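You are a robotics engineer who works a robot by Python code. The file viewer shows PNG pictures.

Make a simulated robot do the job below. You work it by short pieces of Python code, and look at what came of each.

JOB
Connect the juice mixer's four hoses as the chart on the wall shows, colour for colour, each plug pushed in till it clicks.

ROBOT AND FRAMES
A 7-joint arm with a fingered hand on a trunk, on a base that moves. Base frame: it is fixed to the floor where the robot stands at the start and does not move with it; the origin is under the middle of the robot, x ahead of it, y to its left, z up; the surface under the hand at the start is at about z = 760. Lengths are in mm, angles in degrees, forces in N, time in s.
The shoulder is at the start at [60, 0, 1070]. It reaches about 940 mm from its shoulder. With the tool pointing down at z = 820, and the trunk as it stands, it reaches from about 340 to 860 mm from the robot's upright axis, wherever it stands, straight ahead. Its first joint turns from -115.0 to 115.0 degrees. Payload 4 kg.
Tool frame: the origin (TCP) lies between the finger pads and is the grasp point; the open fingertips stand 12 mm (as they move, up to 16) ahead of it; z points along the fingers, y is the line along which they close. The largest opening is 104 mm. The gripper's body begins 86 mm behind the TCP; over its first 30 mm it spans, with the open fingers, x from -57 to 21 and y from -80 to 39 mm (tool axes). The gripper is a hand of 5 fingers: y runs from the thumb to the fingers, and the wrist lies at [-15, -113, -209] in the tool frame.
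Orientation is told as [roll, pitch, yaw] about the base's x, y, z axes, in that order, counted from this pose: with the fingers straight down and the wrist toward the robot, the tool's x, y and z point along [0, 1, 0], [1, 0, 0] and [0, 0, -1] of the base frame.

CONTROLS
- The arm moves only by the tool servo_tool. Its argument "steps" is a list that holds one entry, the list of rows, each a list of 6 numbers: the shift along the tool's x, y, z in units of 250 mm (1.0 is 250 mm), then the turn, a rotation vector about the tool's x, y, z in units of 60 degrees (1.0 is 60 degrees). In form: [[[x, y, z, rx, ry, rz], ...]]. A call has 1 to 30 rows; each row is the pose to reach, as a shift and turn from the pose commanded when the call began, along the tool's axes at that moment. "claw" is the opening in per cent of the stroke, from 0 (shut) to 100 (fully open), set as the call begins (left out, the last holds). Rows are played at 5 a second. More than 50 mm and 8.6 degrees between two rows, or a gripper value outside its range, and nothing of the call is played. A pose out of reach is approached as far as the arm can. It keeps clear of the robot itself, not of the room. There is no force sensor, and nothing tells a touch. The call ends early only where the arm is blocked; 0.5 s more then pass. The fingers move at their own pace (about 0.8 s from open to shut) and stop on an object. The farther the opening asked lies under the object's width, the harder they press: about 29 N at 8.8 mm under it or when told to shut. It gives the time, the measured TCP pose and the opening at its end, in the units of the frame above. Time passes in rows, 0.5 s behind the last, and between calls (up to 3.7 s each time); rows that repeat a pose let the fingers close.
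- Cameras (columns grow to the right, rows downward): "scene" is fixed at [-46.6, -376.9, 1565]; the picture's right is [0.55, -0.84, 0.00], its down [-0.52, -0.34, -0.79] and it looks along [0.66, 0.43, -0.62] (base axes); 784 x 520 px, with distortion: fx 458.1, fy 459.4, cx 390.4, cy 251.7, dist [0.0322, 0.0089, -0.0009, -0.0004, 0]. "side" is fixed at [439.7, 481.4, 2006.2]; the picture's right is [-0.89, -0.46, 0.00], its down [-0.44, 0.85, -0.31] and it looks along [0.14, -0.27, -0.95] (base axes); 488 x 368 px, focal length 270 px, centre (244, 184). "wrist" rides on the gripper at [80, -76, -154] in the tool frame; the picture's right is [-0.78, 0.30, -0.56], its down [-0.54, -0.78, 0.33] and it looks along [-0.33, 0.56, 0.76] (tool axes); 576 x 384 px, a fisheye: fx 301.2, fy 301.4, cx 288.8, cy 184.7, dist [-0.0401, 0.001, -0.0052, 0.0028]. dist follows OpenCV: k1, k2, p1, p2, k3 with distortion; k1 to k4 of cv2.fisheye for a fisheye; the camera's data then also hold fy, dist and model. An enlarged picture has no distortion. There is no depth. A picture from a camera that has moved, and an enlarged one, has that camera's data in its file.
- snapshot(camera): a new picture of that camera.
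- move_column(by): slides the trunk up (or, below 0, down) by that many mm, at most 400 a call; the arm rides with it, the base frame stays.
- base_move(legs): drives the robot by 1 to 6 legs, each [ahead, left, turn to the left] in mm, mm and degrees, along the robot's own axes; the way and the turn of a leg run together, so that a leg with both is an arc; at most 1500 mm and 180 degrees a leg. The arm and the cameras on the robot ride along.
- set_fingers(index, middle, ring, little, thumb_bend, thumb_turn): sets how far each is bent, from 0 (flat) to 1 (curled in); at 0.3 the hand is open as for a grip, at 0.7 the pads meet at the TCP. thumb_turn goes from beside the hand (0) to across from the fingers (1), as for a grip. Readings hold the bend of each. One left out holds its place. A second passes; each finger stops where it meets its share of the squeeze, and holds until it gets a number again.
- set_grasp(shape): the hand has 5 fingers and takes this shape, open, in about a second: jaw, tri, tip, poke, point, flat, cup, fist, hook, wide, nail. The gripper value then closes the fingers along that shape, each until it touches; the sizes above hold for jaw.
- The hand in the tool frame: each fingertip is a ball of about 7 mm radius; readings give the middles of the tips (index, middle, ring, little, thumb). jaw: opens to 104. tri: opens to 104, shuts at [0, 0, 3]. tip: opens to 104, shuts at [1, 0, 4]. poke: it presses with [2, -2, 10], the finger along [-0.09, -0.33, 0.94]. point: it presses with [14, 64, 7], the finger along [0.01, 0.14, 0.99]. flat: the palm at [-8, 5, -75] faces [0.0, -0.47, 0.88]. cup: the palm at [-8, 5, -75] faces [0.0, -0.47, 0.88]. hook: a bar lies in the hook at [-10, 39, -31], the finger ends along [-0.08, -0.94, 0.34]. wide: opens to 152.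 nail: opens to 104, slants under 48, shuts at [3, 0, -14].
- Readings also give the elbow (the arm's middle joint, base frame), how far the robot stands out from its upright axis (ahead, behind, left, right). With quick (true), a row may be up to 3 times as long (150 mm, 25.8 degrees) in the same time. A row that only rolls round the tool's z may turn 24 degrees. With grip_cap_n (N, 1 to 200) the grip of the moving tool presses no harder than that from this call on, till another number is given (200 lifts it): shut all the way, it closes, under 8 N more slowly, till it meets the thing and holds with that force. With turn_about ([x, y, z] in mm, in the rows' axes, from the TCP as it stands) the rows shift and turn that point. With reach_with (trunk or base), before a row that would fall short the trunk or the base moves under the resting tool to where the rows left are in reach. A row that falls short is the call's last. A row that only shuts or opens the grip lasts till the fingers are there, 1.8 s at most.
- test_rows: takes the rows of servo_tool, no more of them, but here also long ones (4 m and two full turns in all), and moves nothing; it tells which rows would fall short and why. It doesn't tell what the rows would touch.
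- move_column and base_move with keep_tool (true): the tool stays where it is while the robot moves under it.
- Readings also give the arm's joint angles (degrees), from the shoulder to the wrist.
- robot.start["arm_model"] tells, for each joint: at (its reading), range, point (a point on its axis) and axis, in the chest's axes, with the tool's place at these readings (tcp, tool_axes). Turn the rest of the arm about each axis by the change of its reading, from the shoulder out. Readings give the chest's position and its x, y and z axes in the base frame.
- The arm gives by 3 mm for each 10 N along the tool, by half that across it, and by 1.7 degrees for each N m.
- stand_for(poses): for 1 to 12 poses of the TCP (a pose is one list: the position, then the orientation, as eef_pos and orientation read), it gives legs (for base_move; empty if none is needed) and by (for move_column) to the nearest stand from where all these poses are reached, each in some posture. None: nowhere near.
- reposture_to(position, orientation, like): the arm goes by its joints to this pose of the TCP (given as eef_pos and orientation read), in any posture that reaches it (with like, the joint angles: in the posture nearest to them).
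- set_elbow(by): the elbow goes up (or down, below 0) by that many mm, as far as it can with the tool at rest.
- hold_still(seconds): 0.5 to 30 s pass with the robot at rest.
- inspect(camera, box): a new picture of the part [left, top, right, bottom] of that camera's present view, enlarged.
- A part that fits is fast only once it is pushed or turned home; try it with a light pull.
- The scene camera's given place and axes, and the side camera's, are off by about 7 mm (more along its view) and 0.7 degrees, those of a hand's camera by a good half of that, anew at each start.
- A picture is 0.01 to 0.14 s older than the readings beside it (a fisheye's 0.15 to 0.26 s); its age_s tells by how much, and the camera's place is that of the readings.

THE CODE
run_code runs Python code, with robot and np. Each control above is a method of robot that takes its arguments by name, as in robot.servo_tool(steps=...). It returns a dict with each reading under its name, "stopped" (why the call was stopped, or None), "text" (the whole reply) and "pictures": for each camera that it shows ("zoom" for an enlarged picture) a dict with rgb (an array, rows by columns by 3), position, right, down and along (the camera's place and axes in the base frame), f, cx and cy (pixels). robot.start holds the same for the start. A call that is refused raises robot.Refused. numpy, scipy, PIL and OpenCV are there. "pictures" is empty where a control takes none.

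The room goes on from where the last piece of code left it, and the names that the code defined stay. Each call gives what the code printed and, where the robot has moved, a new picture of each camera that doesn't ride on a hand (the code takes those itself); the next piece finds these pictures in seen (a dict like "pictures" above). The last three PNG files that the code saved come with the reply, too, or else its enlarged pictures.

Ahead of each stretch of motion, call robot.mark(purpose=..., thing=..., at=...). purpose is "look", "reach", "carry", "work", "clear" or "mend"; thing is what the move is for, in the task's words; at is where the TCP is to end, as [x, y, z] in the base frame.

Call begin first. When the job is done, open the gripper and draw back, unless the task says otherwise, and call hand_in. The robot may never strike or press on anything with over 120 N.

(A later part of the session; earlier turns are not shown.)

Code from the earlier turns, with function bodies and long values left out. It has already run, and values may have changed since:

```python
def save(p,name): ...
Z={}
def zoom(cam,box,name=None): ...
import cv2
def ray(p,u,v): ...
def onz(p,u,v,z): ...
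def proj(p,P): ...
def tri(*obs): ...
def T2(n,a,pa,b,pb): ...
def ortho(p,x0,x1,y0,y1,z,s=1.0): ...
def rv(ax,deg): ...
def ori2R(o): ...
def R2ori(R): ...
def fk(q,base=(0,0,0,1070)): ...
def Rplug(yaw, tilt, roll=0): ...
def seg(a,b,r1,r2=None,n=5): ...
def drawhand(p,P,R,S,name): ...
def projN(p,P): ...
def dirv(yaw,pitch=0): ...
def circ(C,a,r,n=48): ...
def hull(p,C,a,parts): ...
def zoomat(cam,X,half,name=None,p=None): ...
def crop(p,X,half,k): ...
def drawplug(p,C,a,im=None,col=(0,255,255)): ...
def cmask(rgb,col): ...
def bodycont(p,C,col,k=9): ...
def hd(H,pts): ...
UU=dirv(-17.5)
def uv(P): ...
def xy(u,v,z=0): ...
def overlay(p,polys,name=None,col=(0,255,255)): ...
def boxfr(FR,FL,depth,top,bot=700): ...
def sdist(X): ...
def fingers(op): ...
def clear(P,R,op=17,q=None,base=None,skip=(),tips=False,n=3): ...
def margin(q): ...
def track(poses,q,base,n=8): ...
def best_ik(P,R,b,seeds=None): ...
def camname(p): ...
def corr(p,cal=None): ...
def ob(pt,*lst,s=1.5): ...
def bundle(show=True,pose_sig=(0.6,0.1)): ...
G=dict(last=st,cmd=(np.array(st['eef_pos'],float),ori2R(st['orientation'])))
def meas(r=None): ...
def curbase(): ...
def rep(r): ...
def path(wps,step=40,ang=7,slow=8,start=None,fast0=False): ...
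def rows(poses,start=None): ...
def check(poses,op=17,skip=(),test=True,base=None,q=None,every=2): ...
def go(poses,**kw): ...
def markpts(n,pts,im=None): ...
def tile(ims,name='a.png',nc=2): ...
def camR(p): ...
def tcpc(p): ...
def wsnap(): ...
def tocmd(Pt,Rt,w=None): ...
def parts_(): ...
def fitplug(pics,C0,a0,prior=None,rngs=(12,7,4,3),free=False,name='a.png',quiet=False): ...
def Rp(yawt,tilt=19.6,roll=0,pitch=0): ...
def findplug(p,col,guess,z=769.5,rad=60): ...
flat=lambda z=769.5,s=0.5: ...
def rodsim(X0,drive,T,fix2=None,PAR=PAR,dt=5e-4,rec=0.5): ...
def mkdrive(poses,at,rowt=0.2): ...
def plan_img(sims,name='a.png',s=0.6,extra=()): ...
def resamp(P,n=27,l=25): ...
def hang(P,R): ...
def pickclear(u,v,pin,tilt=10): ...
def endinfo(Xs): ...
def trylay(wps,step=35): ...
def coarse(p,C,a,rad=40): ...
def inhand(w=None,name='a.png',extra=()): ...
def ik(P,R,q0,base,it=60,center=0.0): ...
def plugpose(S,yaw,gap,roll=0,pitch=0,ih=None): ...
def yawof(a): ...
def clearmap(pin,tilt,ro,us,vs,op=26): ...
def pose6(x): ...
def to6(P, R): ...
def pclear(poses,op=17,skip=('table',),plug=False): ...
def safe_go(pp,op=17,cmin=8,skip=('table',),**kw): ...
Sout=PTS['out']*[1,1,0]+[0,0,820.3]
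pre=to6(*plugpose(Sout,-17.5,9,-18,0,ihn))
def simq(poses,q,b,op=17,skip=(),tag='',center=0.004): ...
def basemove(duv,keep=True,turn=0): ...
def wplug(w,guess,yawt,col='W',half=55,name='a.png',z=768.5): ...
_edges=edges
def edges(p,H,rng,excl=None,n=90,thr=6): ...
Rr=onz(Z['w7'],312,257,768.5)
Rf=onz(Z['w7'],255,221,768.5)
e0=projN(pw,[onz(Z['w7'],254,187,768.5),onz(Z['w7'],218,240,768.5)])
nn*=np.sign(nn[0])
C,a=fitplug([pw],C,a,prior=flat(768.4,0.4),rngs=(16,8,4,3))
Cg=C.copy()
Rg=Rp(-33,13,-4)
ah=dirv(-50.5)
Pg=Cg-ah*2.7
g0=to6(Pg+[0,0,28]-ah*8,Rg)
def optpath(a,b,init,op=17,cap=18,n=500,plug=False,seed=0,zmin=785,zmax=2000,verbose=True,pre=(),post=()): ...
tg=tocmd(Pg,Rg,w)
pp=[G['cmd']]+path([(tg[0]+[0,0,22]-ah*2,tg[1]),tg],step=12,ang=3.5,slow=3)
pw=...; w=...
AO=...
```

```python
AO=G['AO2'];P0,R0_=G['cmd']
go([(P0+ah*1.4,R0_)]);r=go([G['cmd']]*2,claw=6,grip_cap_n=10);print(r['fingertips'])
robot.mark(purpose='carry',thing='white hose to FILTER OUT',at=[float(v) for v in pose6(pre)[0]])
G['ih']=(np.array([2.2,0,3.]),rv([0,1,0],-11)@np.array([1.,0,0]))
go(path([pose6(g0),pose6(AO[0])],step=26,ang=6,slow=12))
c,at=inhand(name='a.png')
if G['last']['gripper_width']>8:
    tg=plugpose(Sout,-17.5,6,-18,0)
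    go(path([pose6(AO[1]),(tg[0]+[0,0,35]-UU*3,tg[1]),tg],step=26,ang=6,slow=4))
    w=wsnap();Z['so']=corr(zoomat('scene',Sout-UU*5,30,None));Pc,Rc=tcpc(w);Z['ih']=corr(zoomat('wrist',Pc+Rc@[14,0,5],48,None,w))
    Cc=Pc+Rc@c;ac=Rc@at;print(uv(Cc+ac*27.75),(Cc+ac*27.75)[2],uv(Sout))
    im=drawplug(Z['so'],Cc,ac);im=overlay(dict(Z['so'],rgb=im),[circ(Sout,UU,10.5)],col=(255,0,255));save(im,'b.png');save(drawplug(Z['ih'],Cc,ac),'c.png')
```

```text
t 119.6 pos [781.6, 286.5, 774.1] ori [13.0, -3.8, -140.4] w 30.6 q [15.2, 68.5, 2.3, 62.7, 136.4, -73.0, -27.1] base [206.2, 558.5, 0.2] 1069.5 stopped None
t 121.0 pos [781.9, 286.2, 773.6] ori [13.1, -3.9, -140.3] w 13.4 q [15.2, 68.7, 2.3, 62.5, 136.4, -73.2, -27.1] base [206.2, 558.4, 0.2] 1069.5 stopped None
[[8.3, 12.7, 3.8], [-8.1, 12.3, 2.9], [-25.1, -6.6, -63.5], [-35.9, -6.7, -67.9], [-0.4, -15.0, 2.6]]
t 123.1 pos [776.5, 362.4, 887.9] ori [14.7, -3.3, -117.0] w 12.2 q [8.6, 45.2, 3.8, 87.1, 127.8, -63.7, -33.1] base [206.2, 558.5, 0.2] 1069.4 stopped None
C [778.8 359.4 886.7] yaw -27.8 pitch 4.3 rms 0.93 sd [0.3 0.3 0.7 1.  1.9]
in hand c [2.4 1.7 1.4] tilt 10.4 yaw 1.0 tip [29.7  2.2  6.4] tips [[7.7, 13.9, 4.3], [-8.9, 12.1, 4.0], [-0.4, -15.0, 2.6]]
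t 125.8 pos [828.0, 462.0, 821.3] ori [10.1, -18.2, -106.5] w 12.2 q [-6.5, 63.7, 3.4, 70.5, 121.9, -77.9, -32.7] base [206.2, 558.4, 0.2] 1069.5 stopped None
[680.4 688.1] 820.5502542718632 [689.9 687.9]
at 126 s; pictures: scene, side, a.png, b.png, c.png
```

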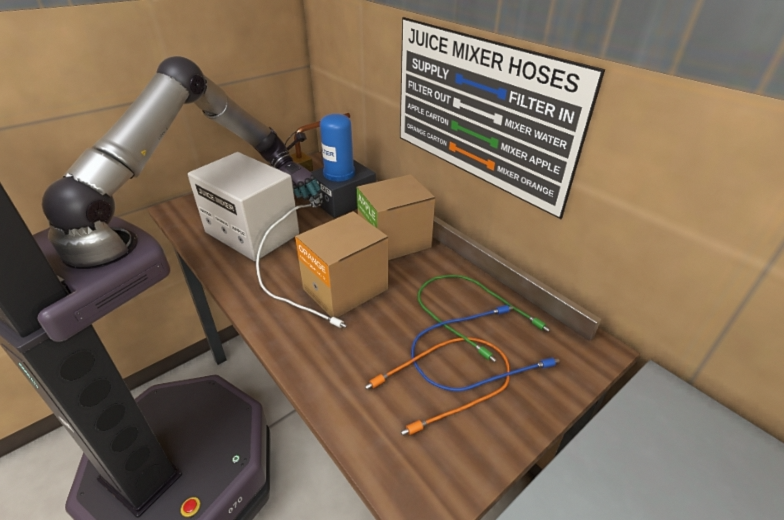

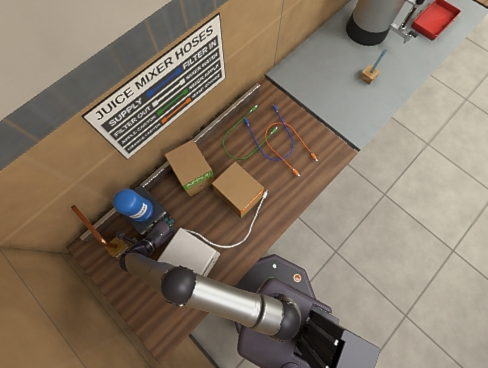

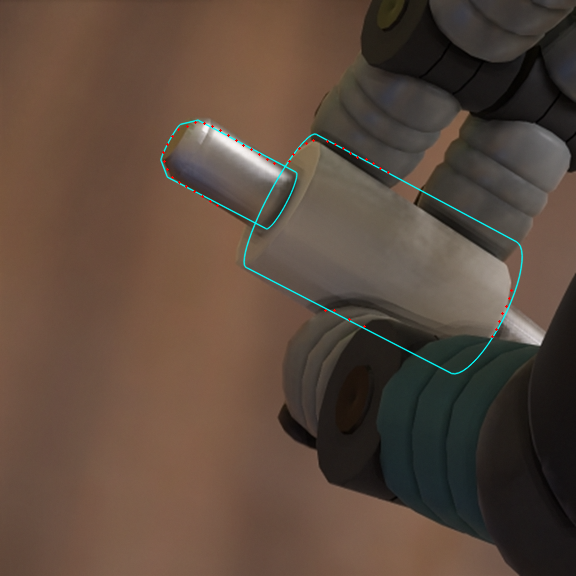

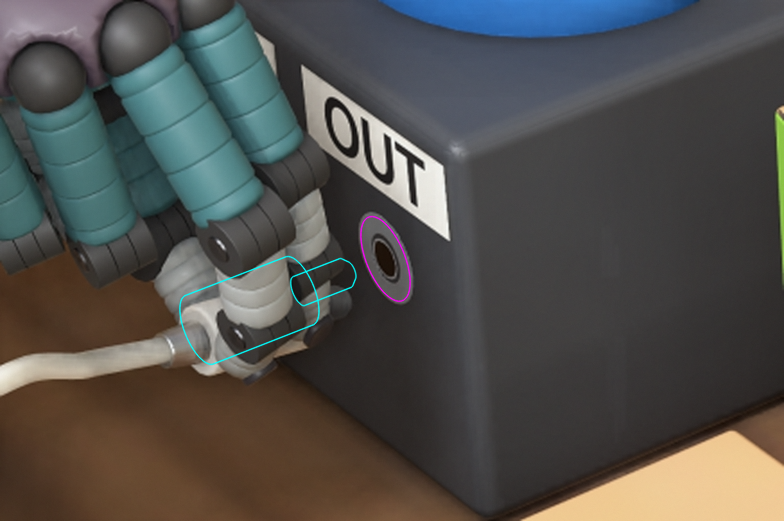

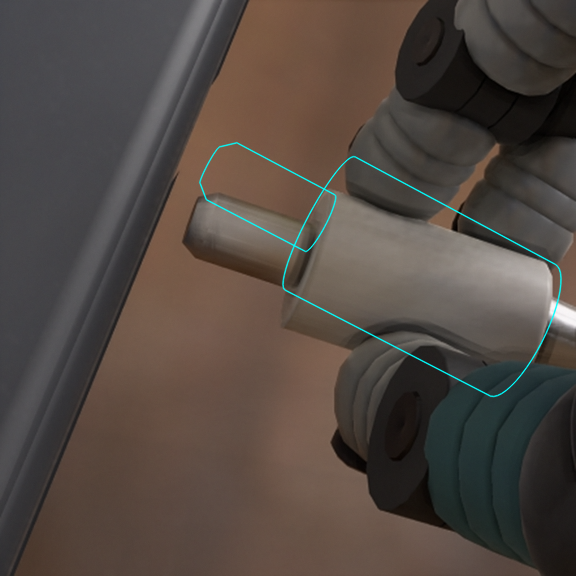

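```python
Tt,e1=tri((Z['ih'],190,222),(Z['so'],346,300));Tr,e2=tri((Z['ih'],541,330),(Z['so'],198,338));a=(Tt-Tr)/np.linalg.norm(Tt-Tr)
print(uv(Tt),Tt[2],e1,uv(Tr),Tr[2],e2,np.linalg.norm(Tt-Tr),yawof(a)+17.5,np.degrees(np.arcsin(a[2])))
w=wsnap();Pc,Rc=tcpc(w);pw=corr(zoomat('wrist',Pc+Rc@[14,0,5],48,None,w));ps=corr(zoomat('scene',Sout-UU*5,30,None))
C,a=fitplug([pw],Tt-a*27.75,a,rngs=(10,6,4,3),name='a.png');print(Rc.T@(C-Pc),Rc.T@a*57.3,uv(C+a*27.75),(C+a*27.75)[2],to6(Pc,Rc))
save(drawplug(ps,C,a),'b.png')
```

```text
[678.9 689.4] 812.3052858324171 [0.3, 0.3] [636.8 686. ] 820.044620711286 [0.6, 0.6] 42.96285365858534 4.6146458932558865 -10.377923218393125
C [828.7 460.7 817.9] yaw -10.4 pitch -6.0 rms 0.46 sd [0.3 0.4 0.5 1.1 1.2]
[1.2 0.3 3.6] [55.1 -7.5 13.6] [679.2 692. ] 814.9472625409109 [650.  689.9 821.    1.1  10.  -18.2]
at 126 s; pictures: a.png, b.png
```

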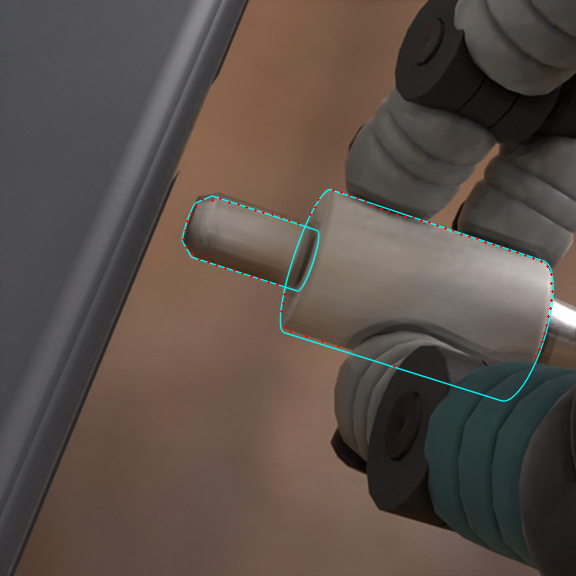

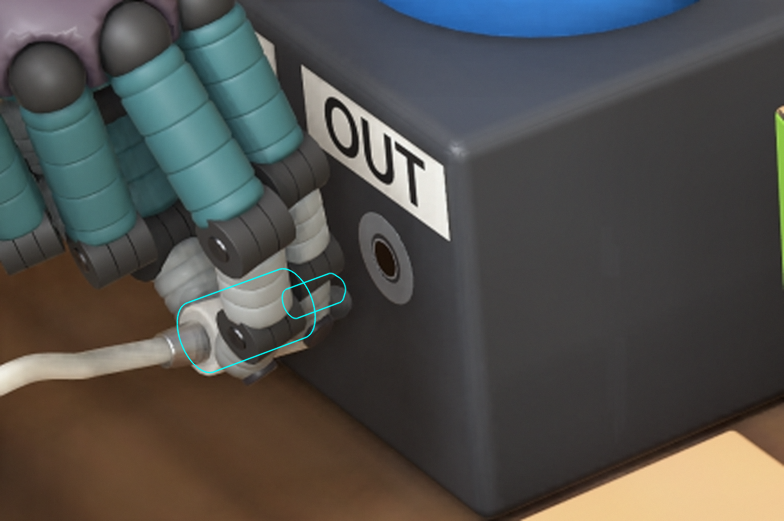

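```python
def align(tip,ax,S,yaw,gap,frac=1.0):
    """command that turns the plug about its tip toward the socket axis and puts the tip at gap before the socket"""
    A=dirv(yaw);v=np.cross(ax,A);Q=rv(v,np.degrees(np.arcsin(np.linalg.norm(v)))*frac) if np.linalg.norm(v)>1e-6 else np.eye(3)
    P0,R0_=G['cmd'];return np.array(S)-A*gap+Q@(P0-tip),Q@R0_
def look(S,yaw,name='a.png',hs=22):
    w=wsnap();Pc,Rc=tcpc(w);Z['ih']=corr(zoomat('wrist',Pc+Rc@[14,0,7],48,None,w));Z['so']=corr(zoomat('scene',S-dirv(yaw)*14,hs,None))
    save(Z['ih'],'a.png');save(np.clip(255*(Z['so']['rgb']/255.)**0.75,0,255).astype(np.uint8),'b.png');print('tcp',to6(Pc,Rc),'socket px',proj(Z['so'],S),proj(Z['ih'],S));G['w']=w
a=(Tt-Tr)/np.linalg.norm(Tt-Tr);tg=align(Tt,a,Sout,-17.5,3,0.85);print(to6(*tg),clear(*tg))
go(path([tg],step=8,ang=4,slow=3));look(Sout,-17.5)
```

```text
[660.7 690.  824.7  -5.6  19.3 -17.6] [('filter', 22), ('mixer', 25), ('pipe', 43)]
t 127.9 pos [837.2, 461.0, 824.9] ori [19.2, -17.7, -113.2] w 12.1 q [-8.1, 64.0, 1.6, 70.8, 121.2, -77.2, -22.6] base [206.2, 558.4, 0.2] 1069.5 stopped None
tcp [658.6 690.5 824.5  -5.7  19.3 -17.7] socket px [421.4 244.1] [185.5 212. ]
at 128 s; pictures: scene, side, a.png, b.png
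```

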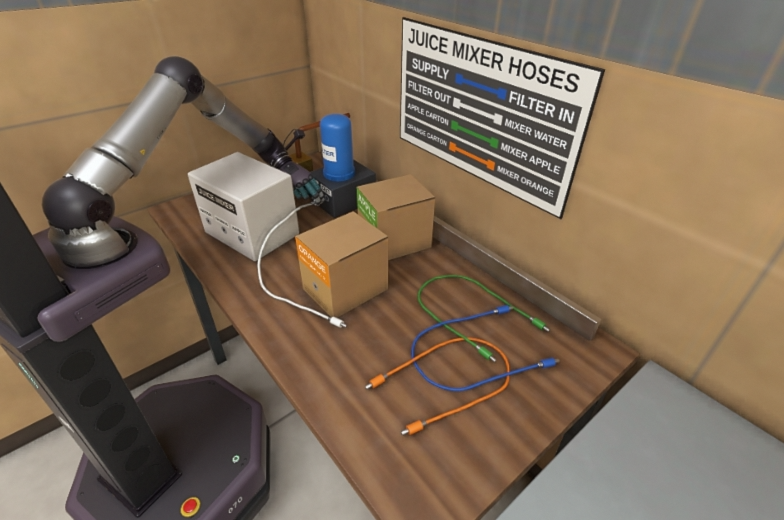

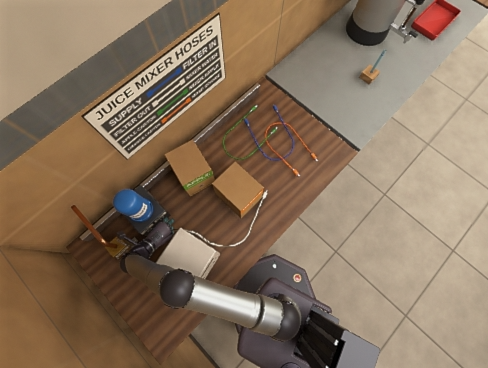

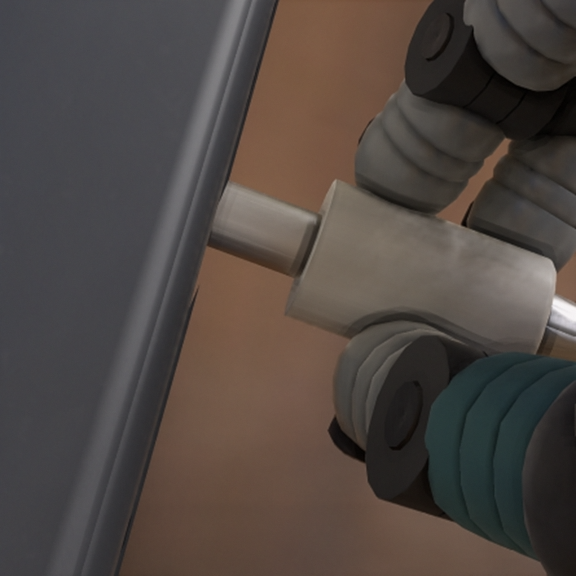

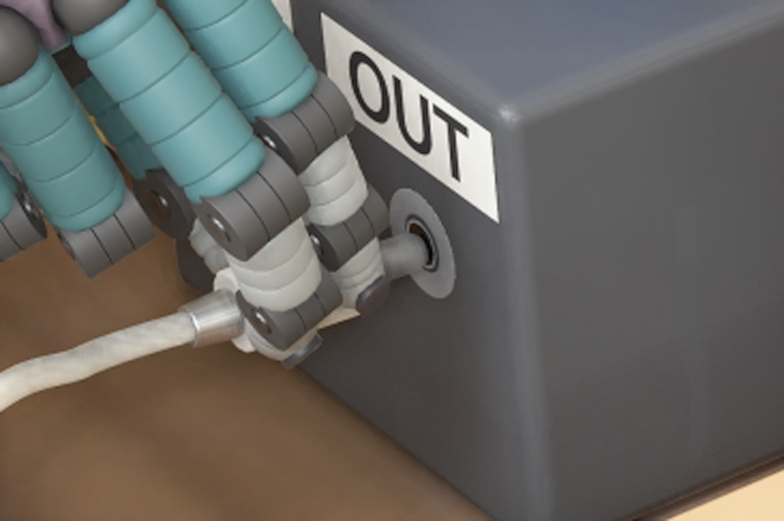

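```python
robot.mark(purpose='work',thing='white plug into FILTER OUT',at=[float(v) for v in G['cmd'][0]+UU*19])
P0,R0_=G['cmd'];P0=P0+[0,0,0.8]
go([(P0+UU*d,R0_) for d in (1,3.5,6,8.5)])
w1_=wsnap();Pc,Rc=tcpc(w1_);Z['ih1']=zoomat('wrist',Pc+Rc@[14,0,7],48,None,w1_);Z['so1']=zoomat('scene',Sout-UU*14,22,None)
go([(P0+UU*d,R0_) for d in (11,14,17,19,20.5)],claw=3,grip_cap_n=22)
look(Sout,-17.5);tile([Z['ih1']['rgb'],Z['so1']['rgb']],'c.png')
```

```text
t 129.1 pos [841.6, 457.4, 824.7] ori [19.2, -17.8, -113.1] w 12.1 q [-7.7, 64.8, 1.7, 69.0, 121.2, -77.7, -23.7] base [206.1, 558.5, 0.2] 1069.8 stopped None
t 130.3 pos [850.5, 455.1, 826.8] ori [19.1, -17.8, -113.0] w 12.3 q [-7.2, 66.0, 1.8, 66.2, 121.2, -78.3, -25.4] base [206.1, 558.5, 0.2] 1069.2 stopped None
tcp [674.4 690.4 826.5  -5.4  19.  -17.7] socket px [421.4 244.1] [309.8 265. ]
at 130 s; pictures: scene, side, a.png, b.png, c.png
```

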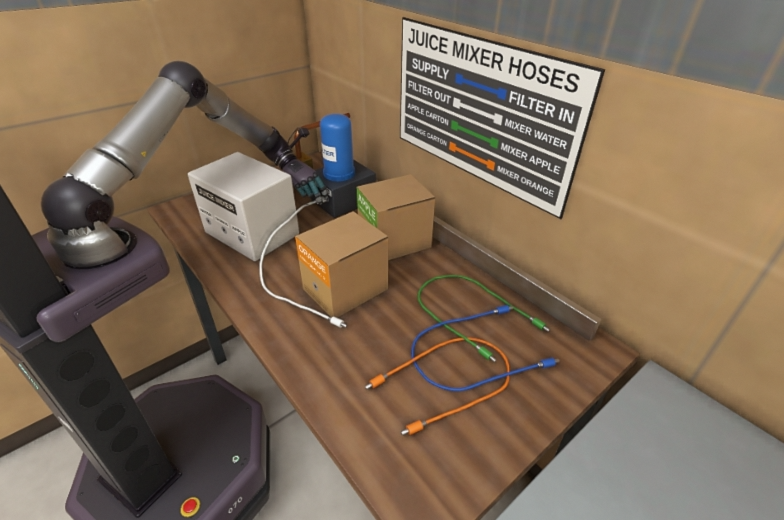

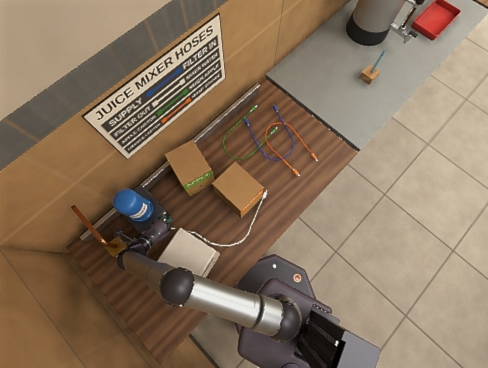

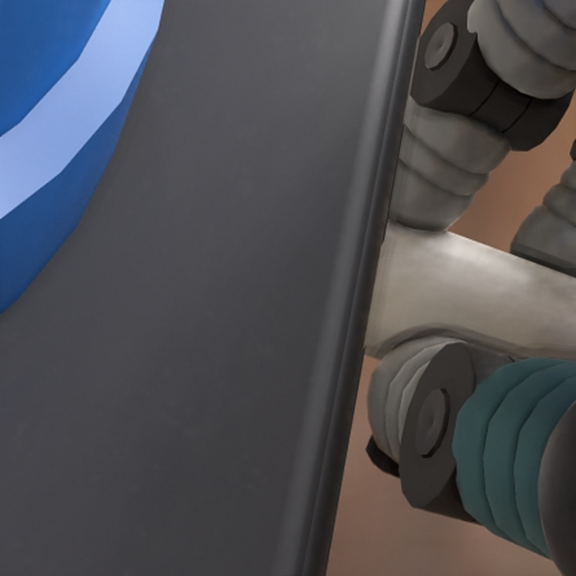

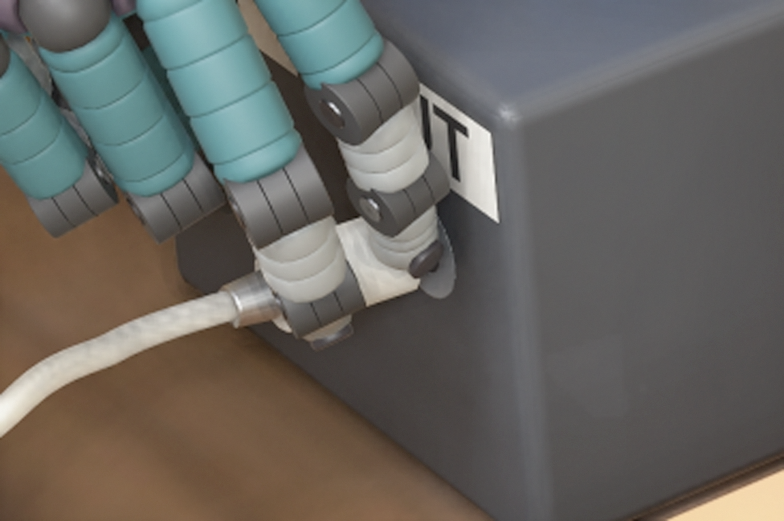

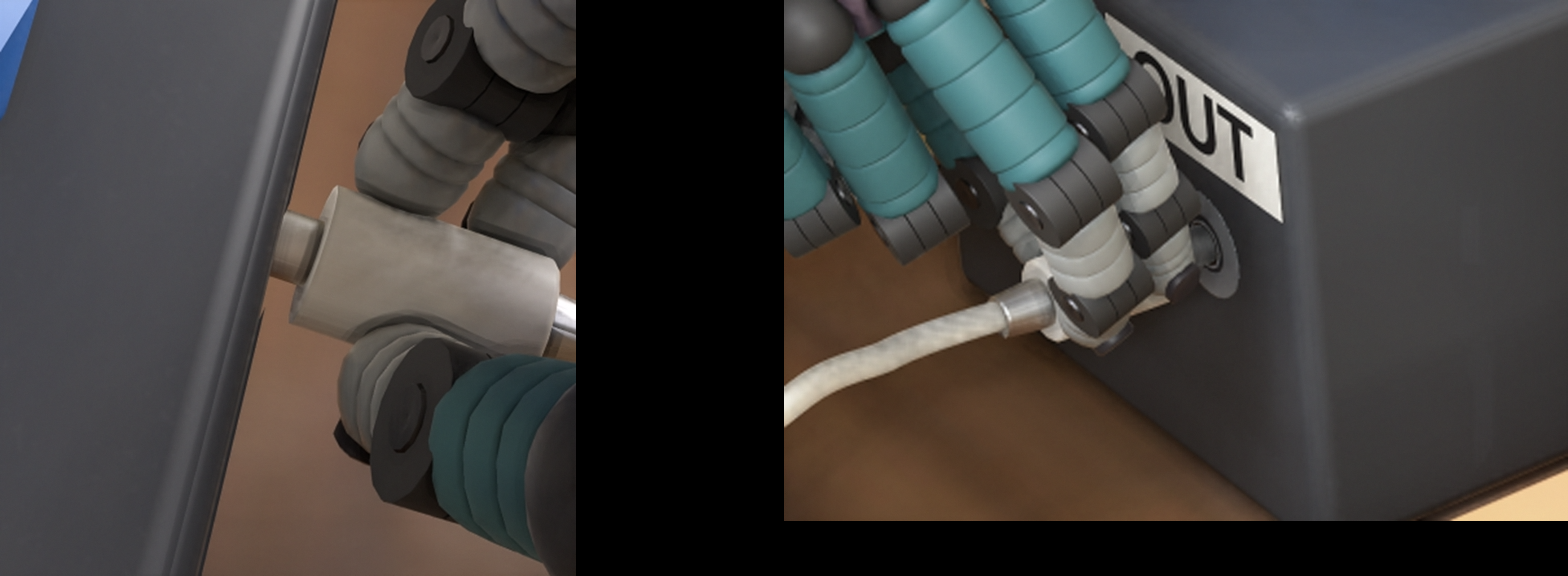

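```python
def seatview(S,yaw,pics,gaps=(0,),name='a.png'):
    ims=[]
    for p in pics:
        im=np.clip(255*(p['rgb']/255.)**0.8,0,255).astype(np.uint8)
        for g_,col in zip(gaps,[(0,255,255),(255,0,255)]):
            A=dirv(yaw);C=np.array(S)-A*(13.55+g_);im=drawplug(p,C,A,im,col)
            cv2.polylines(im,[(hull(p,C,A,[(-13.55,5.3),(-23.5,4.3)])*16).astype(np.int32)],True,col,1,cv2.LINE_AA,4)
        ims.append(im)
    tile(ims,name)
w=G['w'];Pc,Rc=tcpc(w);pw=corr(zoomat('wrist',Sout-UU*18,48,None,w))
seatview(Sout,-17.5,[pw,Z['so']]);print(G['last']['fingertips'],uv(G['cmd'][0]),G['cmd'][0][2])
```

```text
[[7.4, 10.0, 2.8], [-15.2, 12.4, 3.6], [-25.2, -4.1, -65.1], [-37.2, -5.0, -69.8], [-4.2, -14.1, 2.6]] [681.2 690. ] 825.5181593409168
at 130 s; pictures: a.png
```

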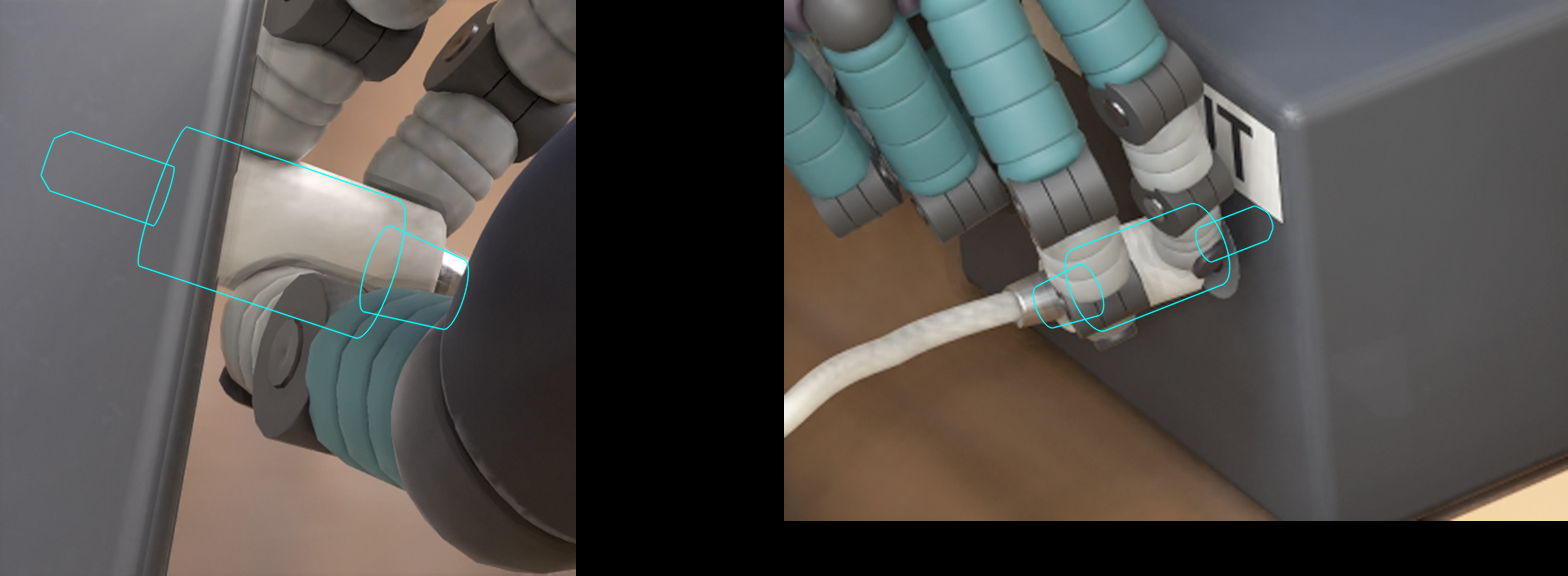

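```python
def seatpose(S,yaw,gap,along,up,tilt,roll):
    """hand pose with the plug's centre 'along' ahead of the TCP and its axis 'up' above it"""
    A=dirv(yaw);Rr=Rplug(yaw,0,roll);C=np.array(S)-A*(13.55+gap)
    return C-A*along+Rr[:,2]*up,Rplug(yaw,tilt,roll)
P0,R0_=G['cmd'];go([(P0-UU*4,R0_),(P0-UU*7,R0_)]);go([G['cmd']]*2,claw=25)
w=wsnap();Pc,Rc=tcpc(w);print(to6(Pc,Rc),to6(*G['cmd']))
Z['r1']=corr(zoomat('wrist',Sout-UU*18,48,None,w))
tg=seatpose(Sout,-17.5,4.8,10,1.5,14,-18);print(to6(*tg),clear(*tg,26))
go(path([tg],step=8,ang=3,slow=3))
w=wsnap();Pc,Rc=tcpc(w);print(to6(Pc,Rc));G['w']=w
seatview(Sout,-17.5,[Z['r1'],corr(zoomat('wrist',Sout-UU*18,48,None,w)),corr(zoomat('scene',Sout-UU*14,22))],gaps=(4.8,))
```

```text
t 131.4 pos [850.0, 454.9, 826.3] ori [19.4, -17.7, -112.9] w 11.1 q [-7.4, 65.4, 1.8, 67.5, 120.9, -77.8, -24.5] base [206.4, 558.4, 0.2] 1069.5 stopped None
t 133.1 pos [849.3, 455.1, 826.1] ori [19.4, -17.7, -113.3] w 28.1 q [-7.3, 65.5, 1.8, 67.4, 121.0, -78.0, -24.4] base [206.2, 558.4, 0.2] 1069.5 stopped None
[672.8 689.5 826.2  -5.7  19.4 -17.6] [674.2 690.  825.5  -5.6  19.3 -17.6]
[661.6 687.4 818.9   0.   14.  -18. ] [('filter', 17), ('mixer', 30), ('pipe', 41)]
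t 134.3 pos [835.2, 456.1, 819.9] ori [14.3, -18.0, -107.8] w 28.1 q [-6.5, 64.0, 2.8, 71.1, 120.0, -76.1, -28.5] base [206.2, 558.4, 0.2] 1069.5 stopped None
[660.2 686.5 818.9  -0.4  14.3 -18. ]
at 134 s; pictures: scene, side, a.png
```

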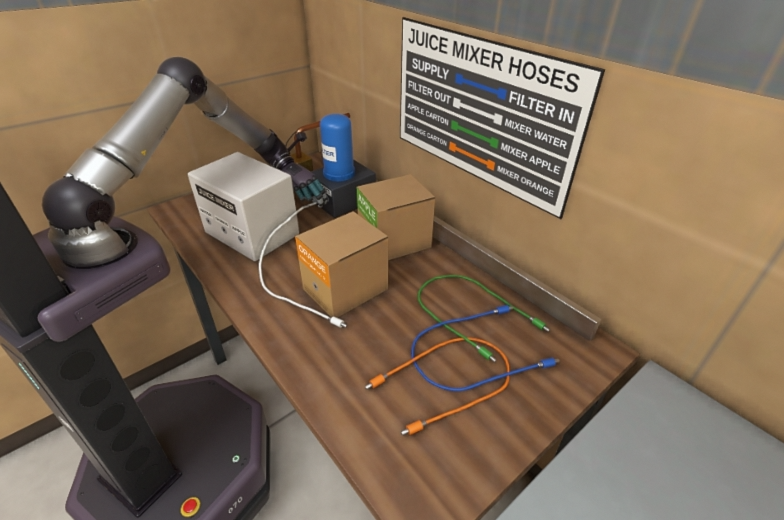

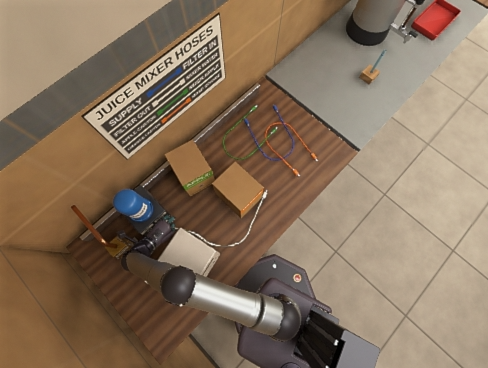

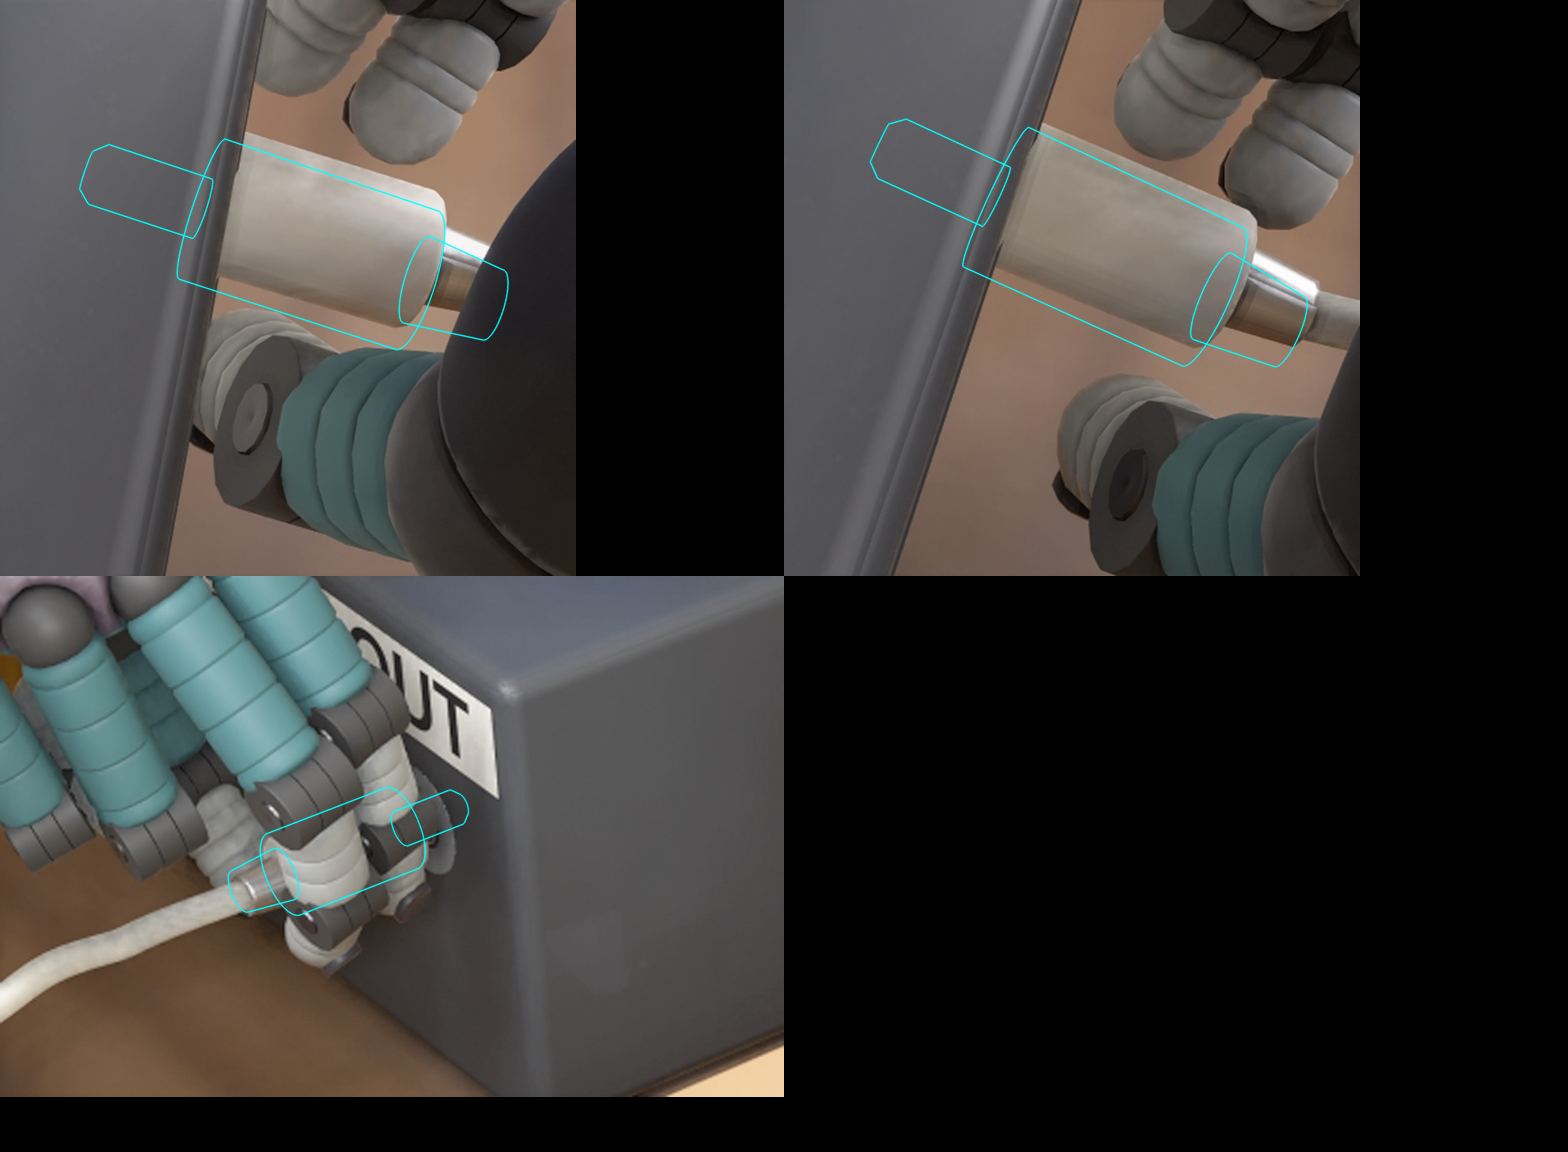

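```python
pw=corr(zoomat('wrist',Sout-UU*18,48,None,w));C0=coarse(pw,Sout-UU*18.3,UU,24)
C,a=fitplug([pw],C0,UU,prior=lambda C,a:[(C[2]-820.3)/0.7,a[2]/0.04],rngs=(6,4,3),name='c.png');ct=Rc.T@(C-Pc);print(ct,(C-Pc)@UU,uv(C))
rear=C-a*13.55;sh=((rear-Pc)@UU-5.3-1.0)*UU+Rc[:,1]*float(np.clip(Rc[:,1]@(rear-Pc),-2,2));print(uv(sh),sh[2])
P0,R0_=G['cmd'];go(path([(P0+sh,R0_)],step=6,slow=3));r=go([G['cmd']]*2,claw=0,grip_cap_n=20);print(r['fingertips'])
p1=corr(zoomat('wrist',Sout-UU*22,48));P0,R0_=G['cmd']
r=go([(P0+UU*d,R0_) for d in (3,6,9,11.5,14)]);print(r['fingertips']);w=wsnap();print(to6(*tcpc(w)),to6(*G['cmd']))
seatview(Sout,-17.5,[p1,corr(zoomat('wrist',Sout-UU*22,48,None,w)),corr(zoomat('scene',Sout-UU*14,22))],gaps=(0,))
```

```text
C [845.4 452.  820.1] yaw -13.8 pitch 0.8 rms 0.03 sd [0.3 0.4 0.4 1.  1. ]
[10.   1.4  1.7] 10.155603909625246 [670.4 685.3]
[-9.7 -1.9] 0.6175542038394343
t 135.6 pos [826.2, 458.8, 819.9] ori [14.2, -18.0, -107.8] w 28.1 q [-6.7, 62.8, 2.9, 73.7, 119.8, -75.5, -27.1] base [206.2, 558.4, 0.2] 1069.5 stopped None
t 137.7 pos [826.0, 458.6, 820.3] ori [14.2, -18.0, -107.9] w 2.4 q [-6.7, 62.8, 2.9, 73.7, 119.9, -75.6, -27.2] base [206.2, 558.4, 0.2] 1069.5 stopped None
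[[8.9, 9.3, 4.5], [-7.9, 3.3, 3.0], [-24.7, -6.6, -63.5], [-35.7, -7.1, -68.2], [-0.9, -10.0, 2.1]]
t 139.1 pos [833.0, 454.1, 814.4] ori [13.7, -18.1, -108.0] w 1.8 q [-6.3, 64.5, 3.1, 70.8, 120.2, -76.3, -28.7] base [205.9, 558.5, 0.2] 1068.1 stopped None
!! 9.70559071571654 time: 139.1
eef_pos: [833.0, 454.1, 814.4]
orientation: [13.7, -18.1, -108.0]
gripper_width: 1.8
shape: tri
bend: [0.67, 0.73, 1.0, 1.0, 0.68, 1.0]
fingertips: [[9.5, 10.5, 4.1], [-11.1, -0.9, 1.8], [-25.6, -4.1, -66.3], [-37.1, -5.9, -70.1], [-4.1, -5.4, 0.9]]
joint angles: [-6.3, 64.5, 3.1, 70.8, 120.2, -76.3, -28.7]
elbow: [582.3, 592.1, 1217.3]
joints allow a turn about the tool's z of: [240.0, -300.0]
trunk travel left (down, up): [-648.0, 342.0]
robot x, y, heading: [205.9, 558.5, 0.2]
stands out: [674.0, 276.0, 276.0, 276.0]
chest position: [206.9, 556.6, 1068.1]
chest axes: [[1.0, 0.0015, -0.0006], [-0.0015, 1.0, -0.0011], [0.0006, 0.0011, 1.0]]
[[9.5, 10.5, 4.1], [-11.1, -0.9, 1.8], [-25.6, -4.1, -66.3], [-37.1, -5.9, -70.1], [-4.1, -5.4, 0.9]]
[656.8 683.8 814.8  -0.4  13.7 -18. ] [657.9 683.6 814.4  -0.5  13.7 -18.1]
at 139 s; pictures: scene, side, c.png, a.png
```

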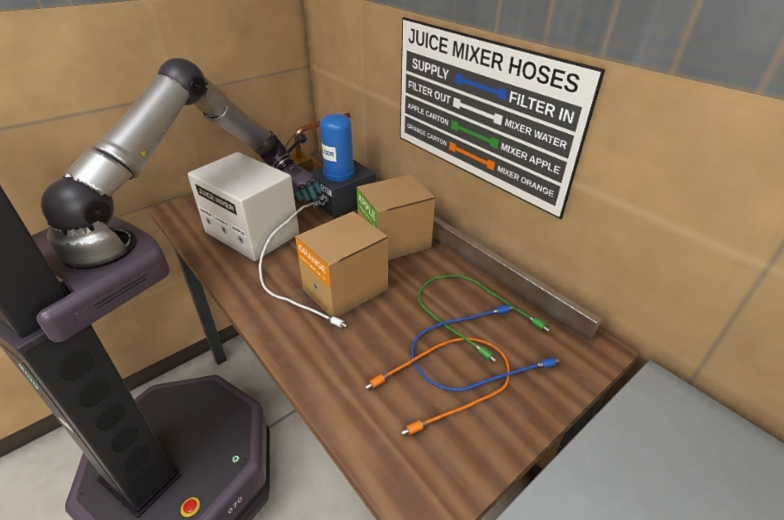

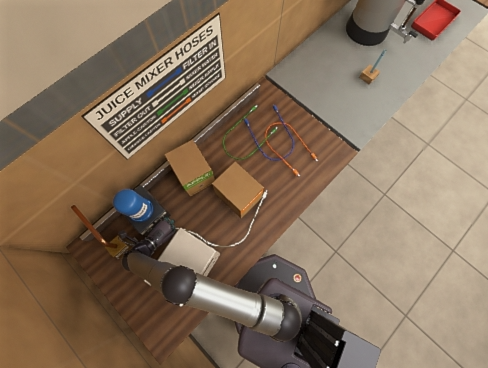

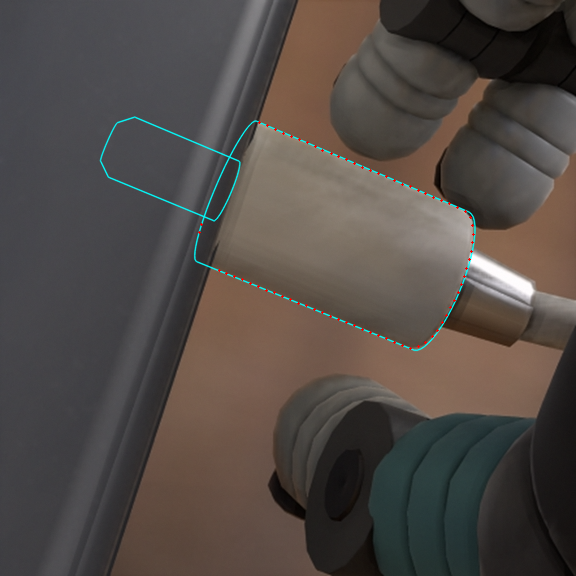

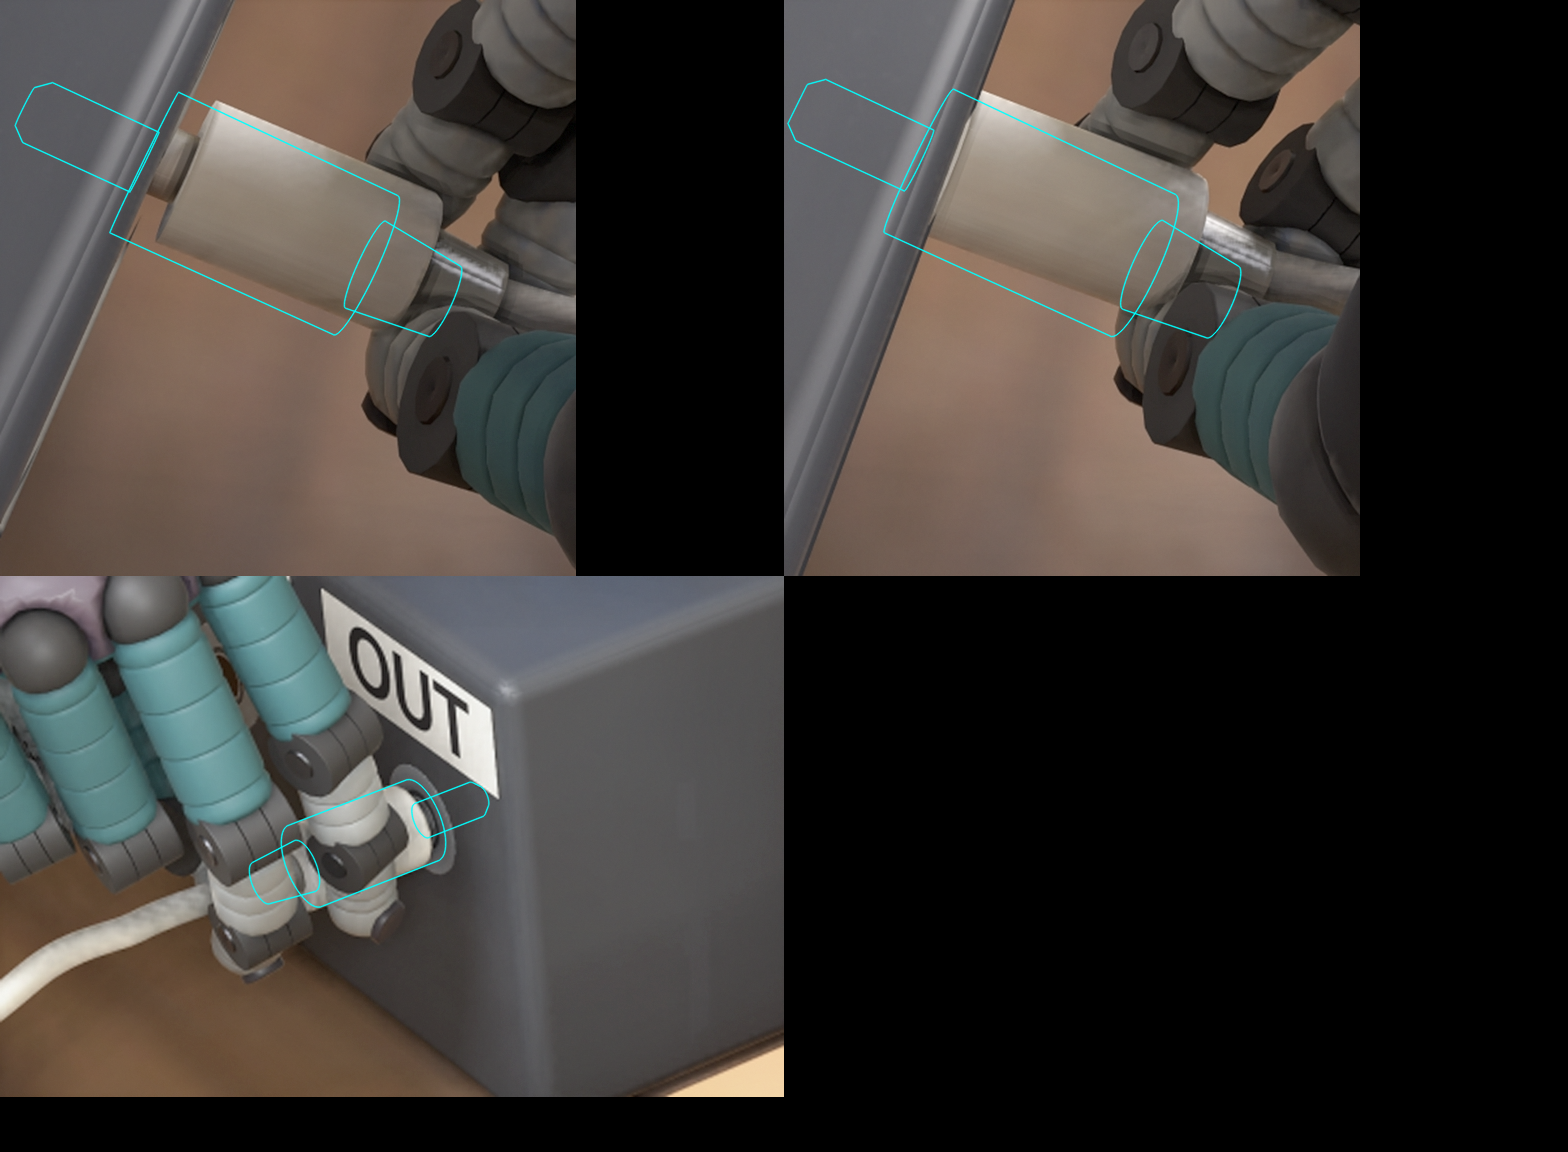

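```python
def go(poses,**kw):
    for i in range(0,len(poses),30):
        part=poses[i:i+30];r=robot.servo_tool(steps=[rows(part)],**kw);G['cmd']=part[-1];rep(r)
        err=np.linalg.norm(meas()[0]-part[-1][0])
        if r['stopped']:
            print('!! stopped',err,r['text']);G['cmd']=meas();break
        if err>8:print('!! off by',err);break
    return r
G['cmd']=(P0+UU*14,R0_)
r=go([(P0+UU*d+[0,0,z],R0_) for d,z in ((11,0.5),(9,1),(9,1.5),(9,1.5))],claw=0,grip_cap_n=6);print(r['fingertips']);w=wsnap();print(to6(*tcpc(w)),to6(*G['cmd']))
seatview(Sout,-17.5,[corr(zoomat('wrist',Sout-UU*22,48,None,w)),corr(zoomat('scene',Sout-UU*14,22))],gaps=(0,))
```

```text
t 140.3 pos [831.4, 455.1, 817.1] ori [14.0, -18.1, -107.9] w 0.1 q [-6.3, 63.8, 3.1, 71.8, 119.9, -76.0, -28.2] base [206.3, 558.4, 0.2] 1068.1 stopped None
[[9.0, 10.4, 4.8], [-9.2, 0.4, 3.2], [-25.6, -4.1, -66.3], [-37.1, -5.9, -70.1], [-3.8, -7.8, 1.8]]
[655.9 686.2 816.2  -0.3  13.9 -18. ] [660.9 685.5 821.   -0.   14.  -18. ]
at 140 s; pictures: scene, side, a.png
```

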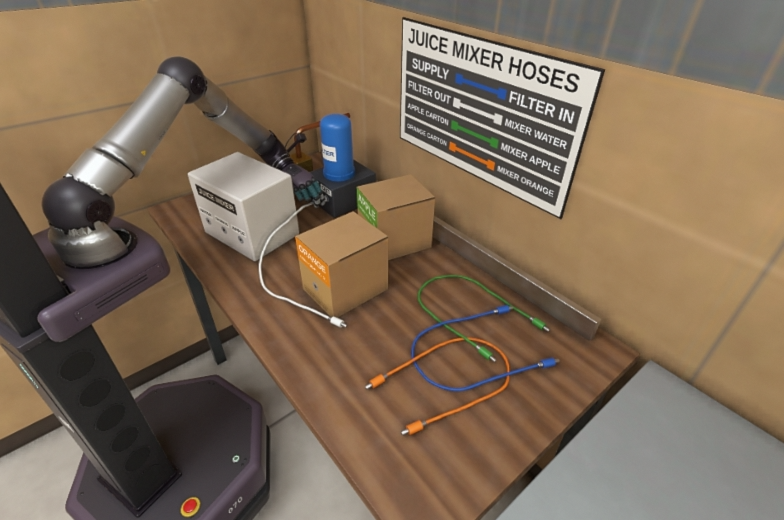

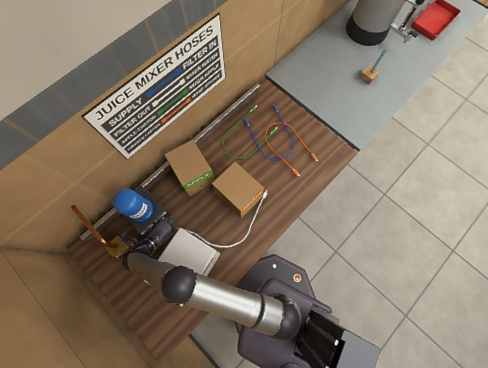

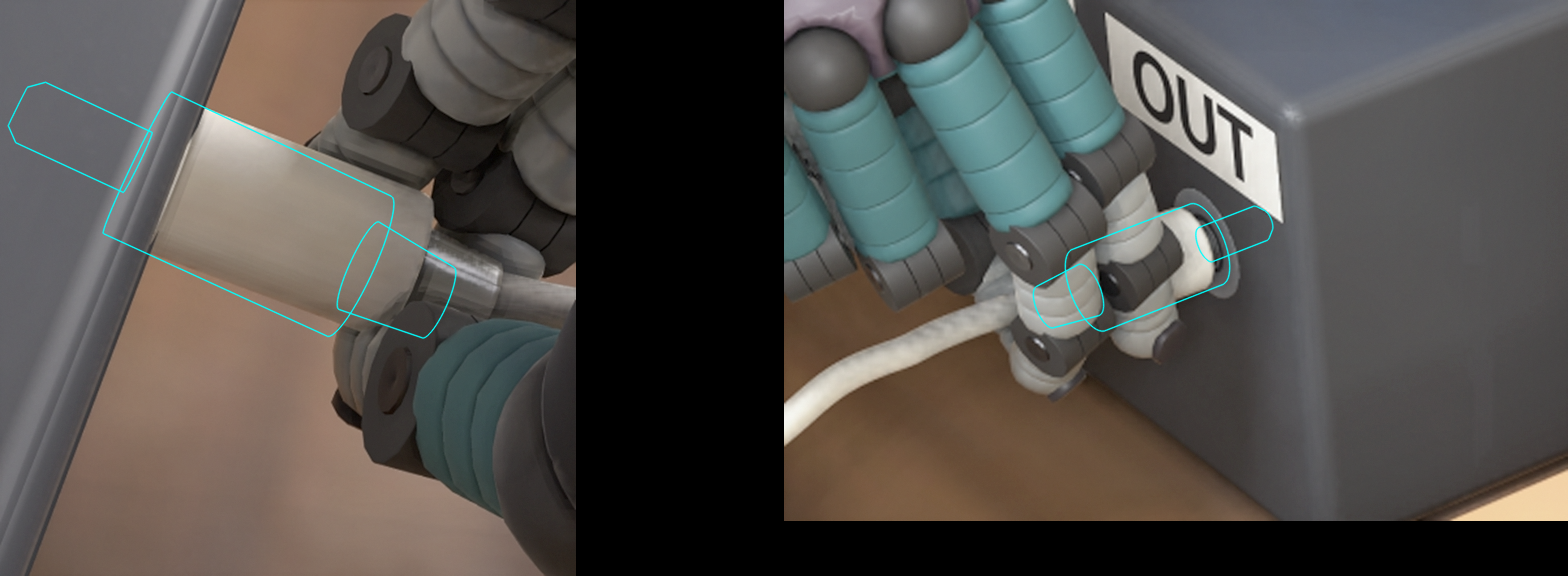

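```python
go([(P0+UU*3-[0,0,2],R0_),(P0+UU*2-[0,0,2],R0_)]);go([G['cmd']]*2,claw=26)
w=wsnap();Pc,Rc=tcpc(w);pw=corr(zoomat('wrist',Sout-UU*18,48,None,w));C0=coarse(pw,Sout-UU*18.3,UU,30)
C,a=fitplug([pw],C0,UU,prior=lambda C,a:[(C[2]-820.3)/0.7,a[2]/0.04],rngs=(6,4,3),name='c.png');print(uv(C),to6(Pc,Rc),to6(*G['cmd']))
Rr=Rplug(-17.5,0,-18);tg=tocmd(C-a*8.5-Rr[:,2]*2.7,Rplug(-17.5+1.5,8,-18),w);print(to6(*tg),clear(*tg,26))
go(path([tg],step=6,ang=3,slow=3));r=go([G['cmd']]*2,claw=4,grip_cap_n=16);print(r['fingertips'])
w=wsnap();print(to6(*tcpc(w)),to6(*G['cmd']))
seatview(Sout,-17.5,[corr(zoomat('wrist',Sout-UU*22,48,None,w)),corr(zoomat('scene',Sout-UU*14,22))],gaps=(0,))
```

```text
t 141.4 pos [830.1, 456.5, 817.1] ori [14.2, -17.9, -107.7] w 0.1 q [-6.5, 63.4, 3.2, 72.9, 119.6, -75.6, -27.3] base [206.3, 558.4, 0.2] 1068.9 stopped None
t 142.5 pos [829.4, 456.1, 817.9] ori [14.2, -17.9, -107.7] w 28.4 q [-6.5, 63.3, 3.2, 73.0, 119.6, -75.7, -27.3] base [206.1, 558.5, 0.2] 1068.9 stopped None
C [846.7 451.4 820.5] yaw -14.1 pitch -0.4 rms 0.08 sd [0.2 0.4 0.4 0.8 0.8]
[671.8 685.1] [652.7 686.  817.8  -0.3  14.2 -18.1] [653.9 685.5 817.5  -0.   14.  -18. ]
[664.6 685.  822.8   1.8   7.8 -17.9] [('filter', 11), ('cyl', 35), ('mixer', 39)]
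t 143.8 pos [838.8, 452.1, 823.4] ori [7.6, -18.0, -105.7] w 28.5 q [-5.1, 65.0, 3.8, 66.6, 122.6, -79.3, -37.5] base [206.2, 558.4, 0.2] 1068.9 stopped None
t 145.5 pos [837.8, 455.5, 820.8] ori [7.5, -17.9, -105.7] w 16.3 q [-5.2, 65.1, 3.7, 66.6, 122.8, -79.2, -37.4] base [206.2, 558.5, 0.2] 1068.9 stopped None
[[8.3, 13.0, 2.3], [-9.0, 10.3, 0.9], [-25.0, -7.3, -63.5], [-36.4, -7.5, -69.1], [0.2, -13.9, 2.6]]
[663.  686.1 820.6   1.8   7.6 -17.8] [664.6 685.  822.8   1.8   7.8 -17.9]
at 146 s; pictures: scene, side, c.png, a.png
```

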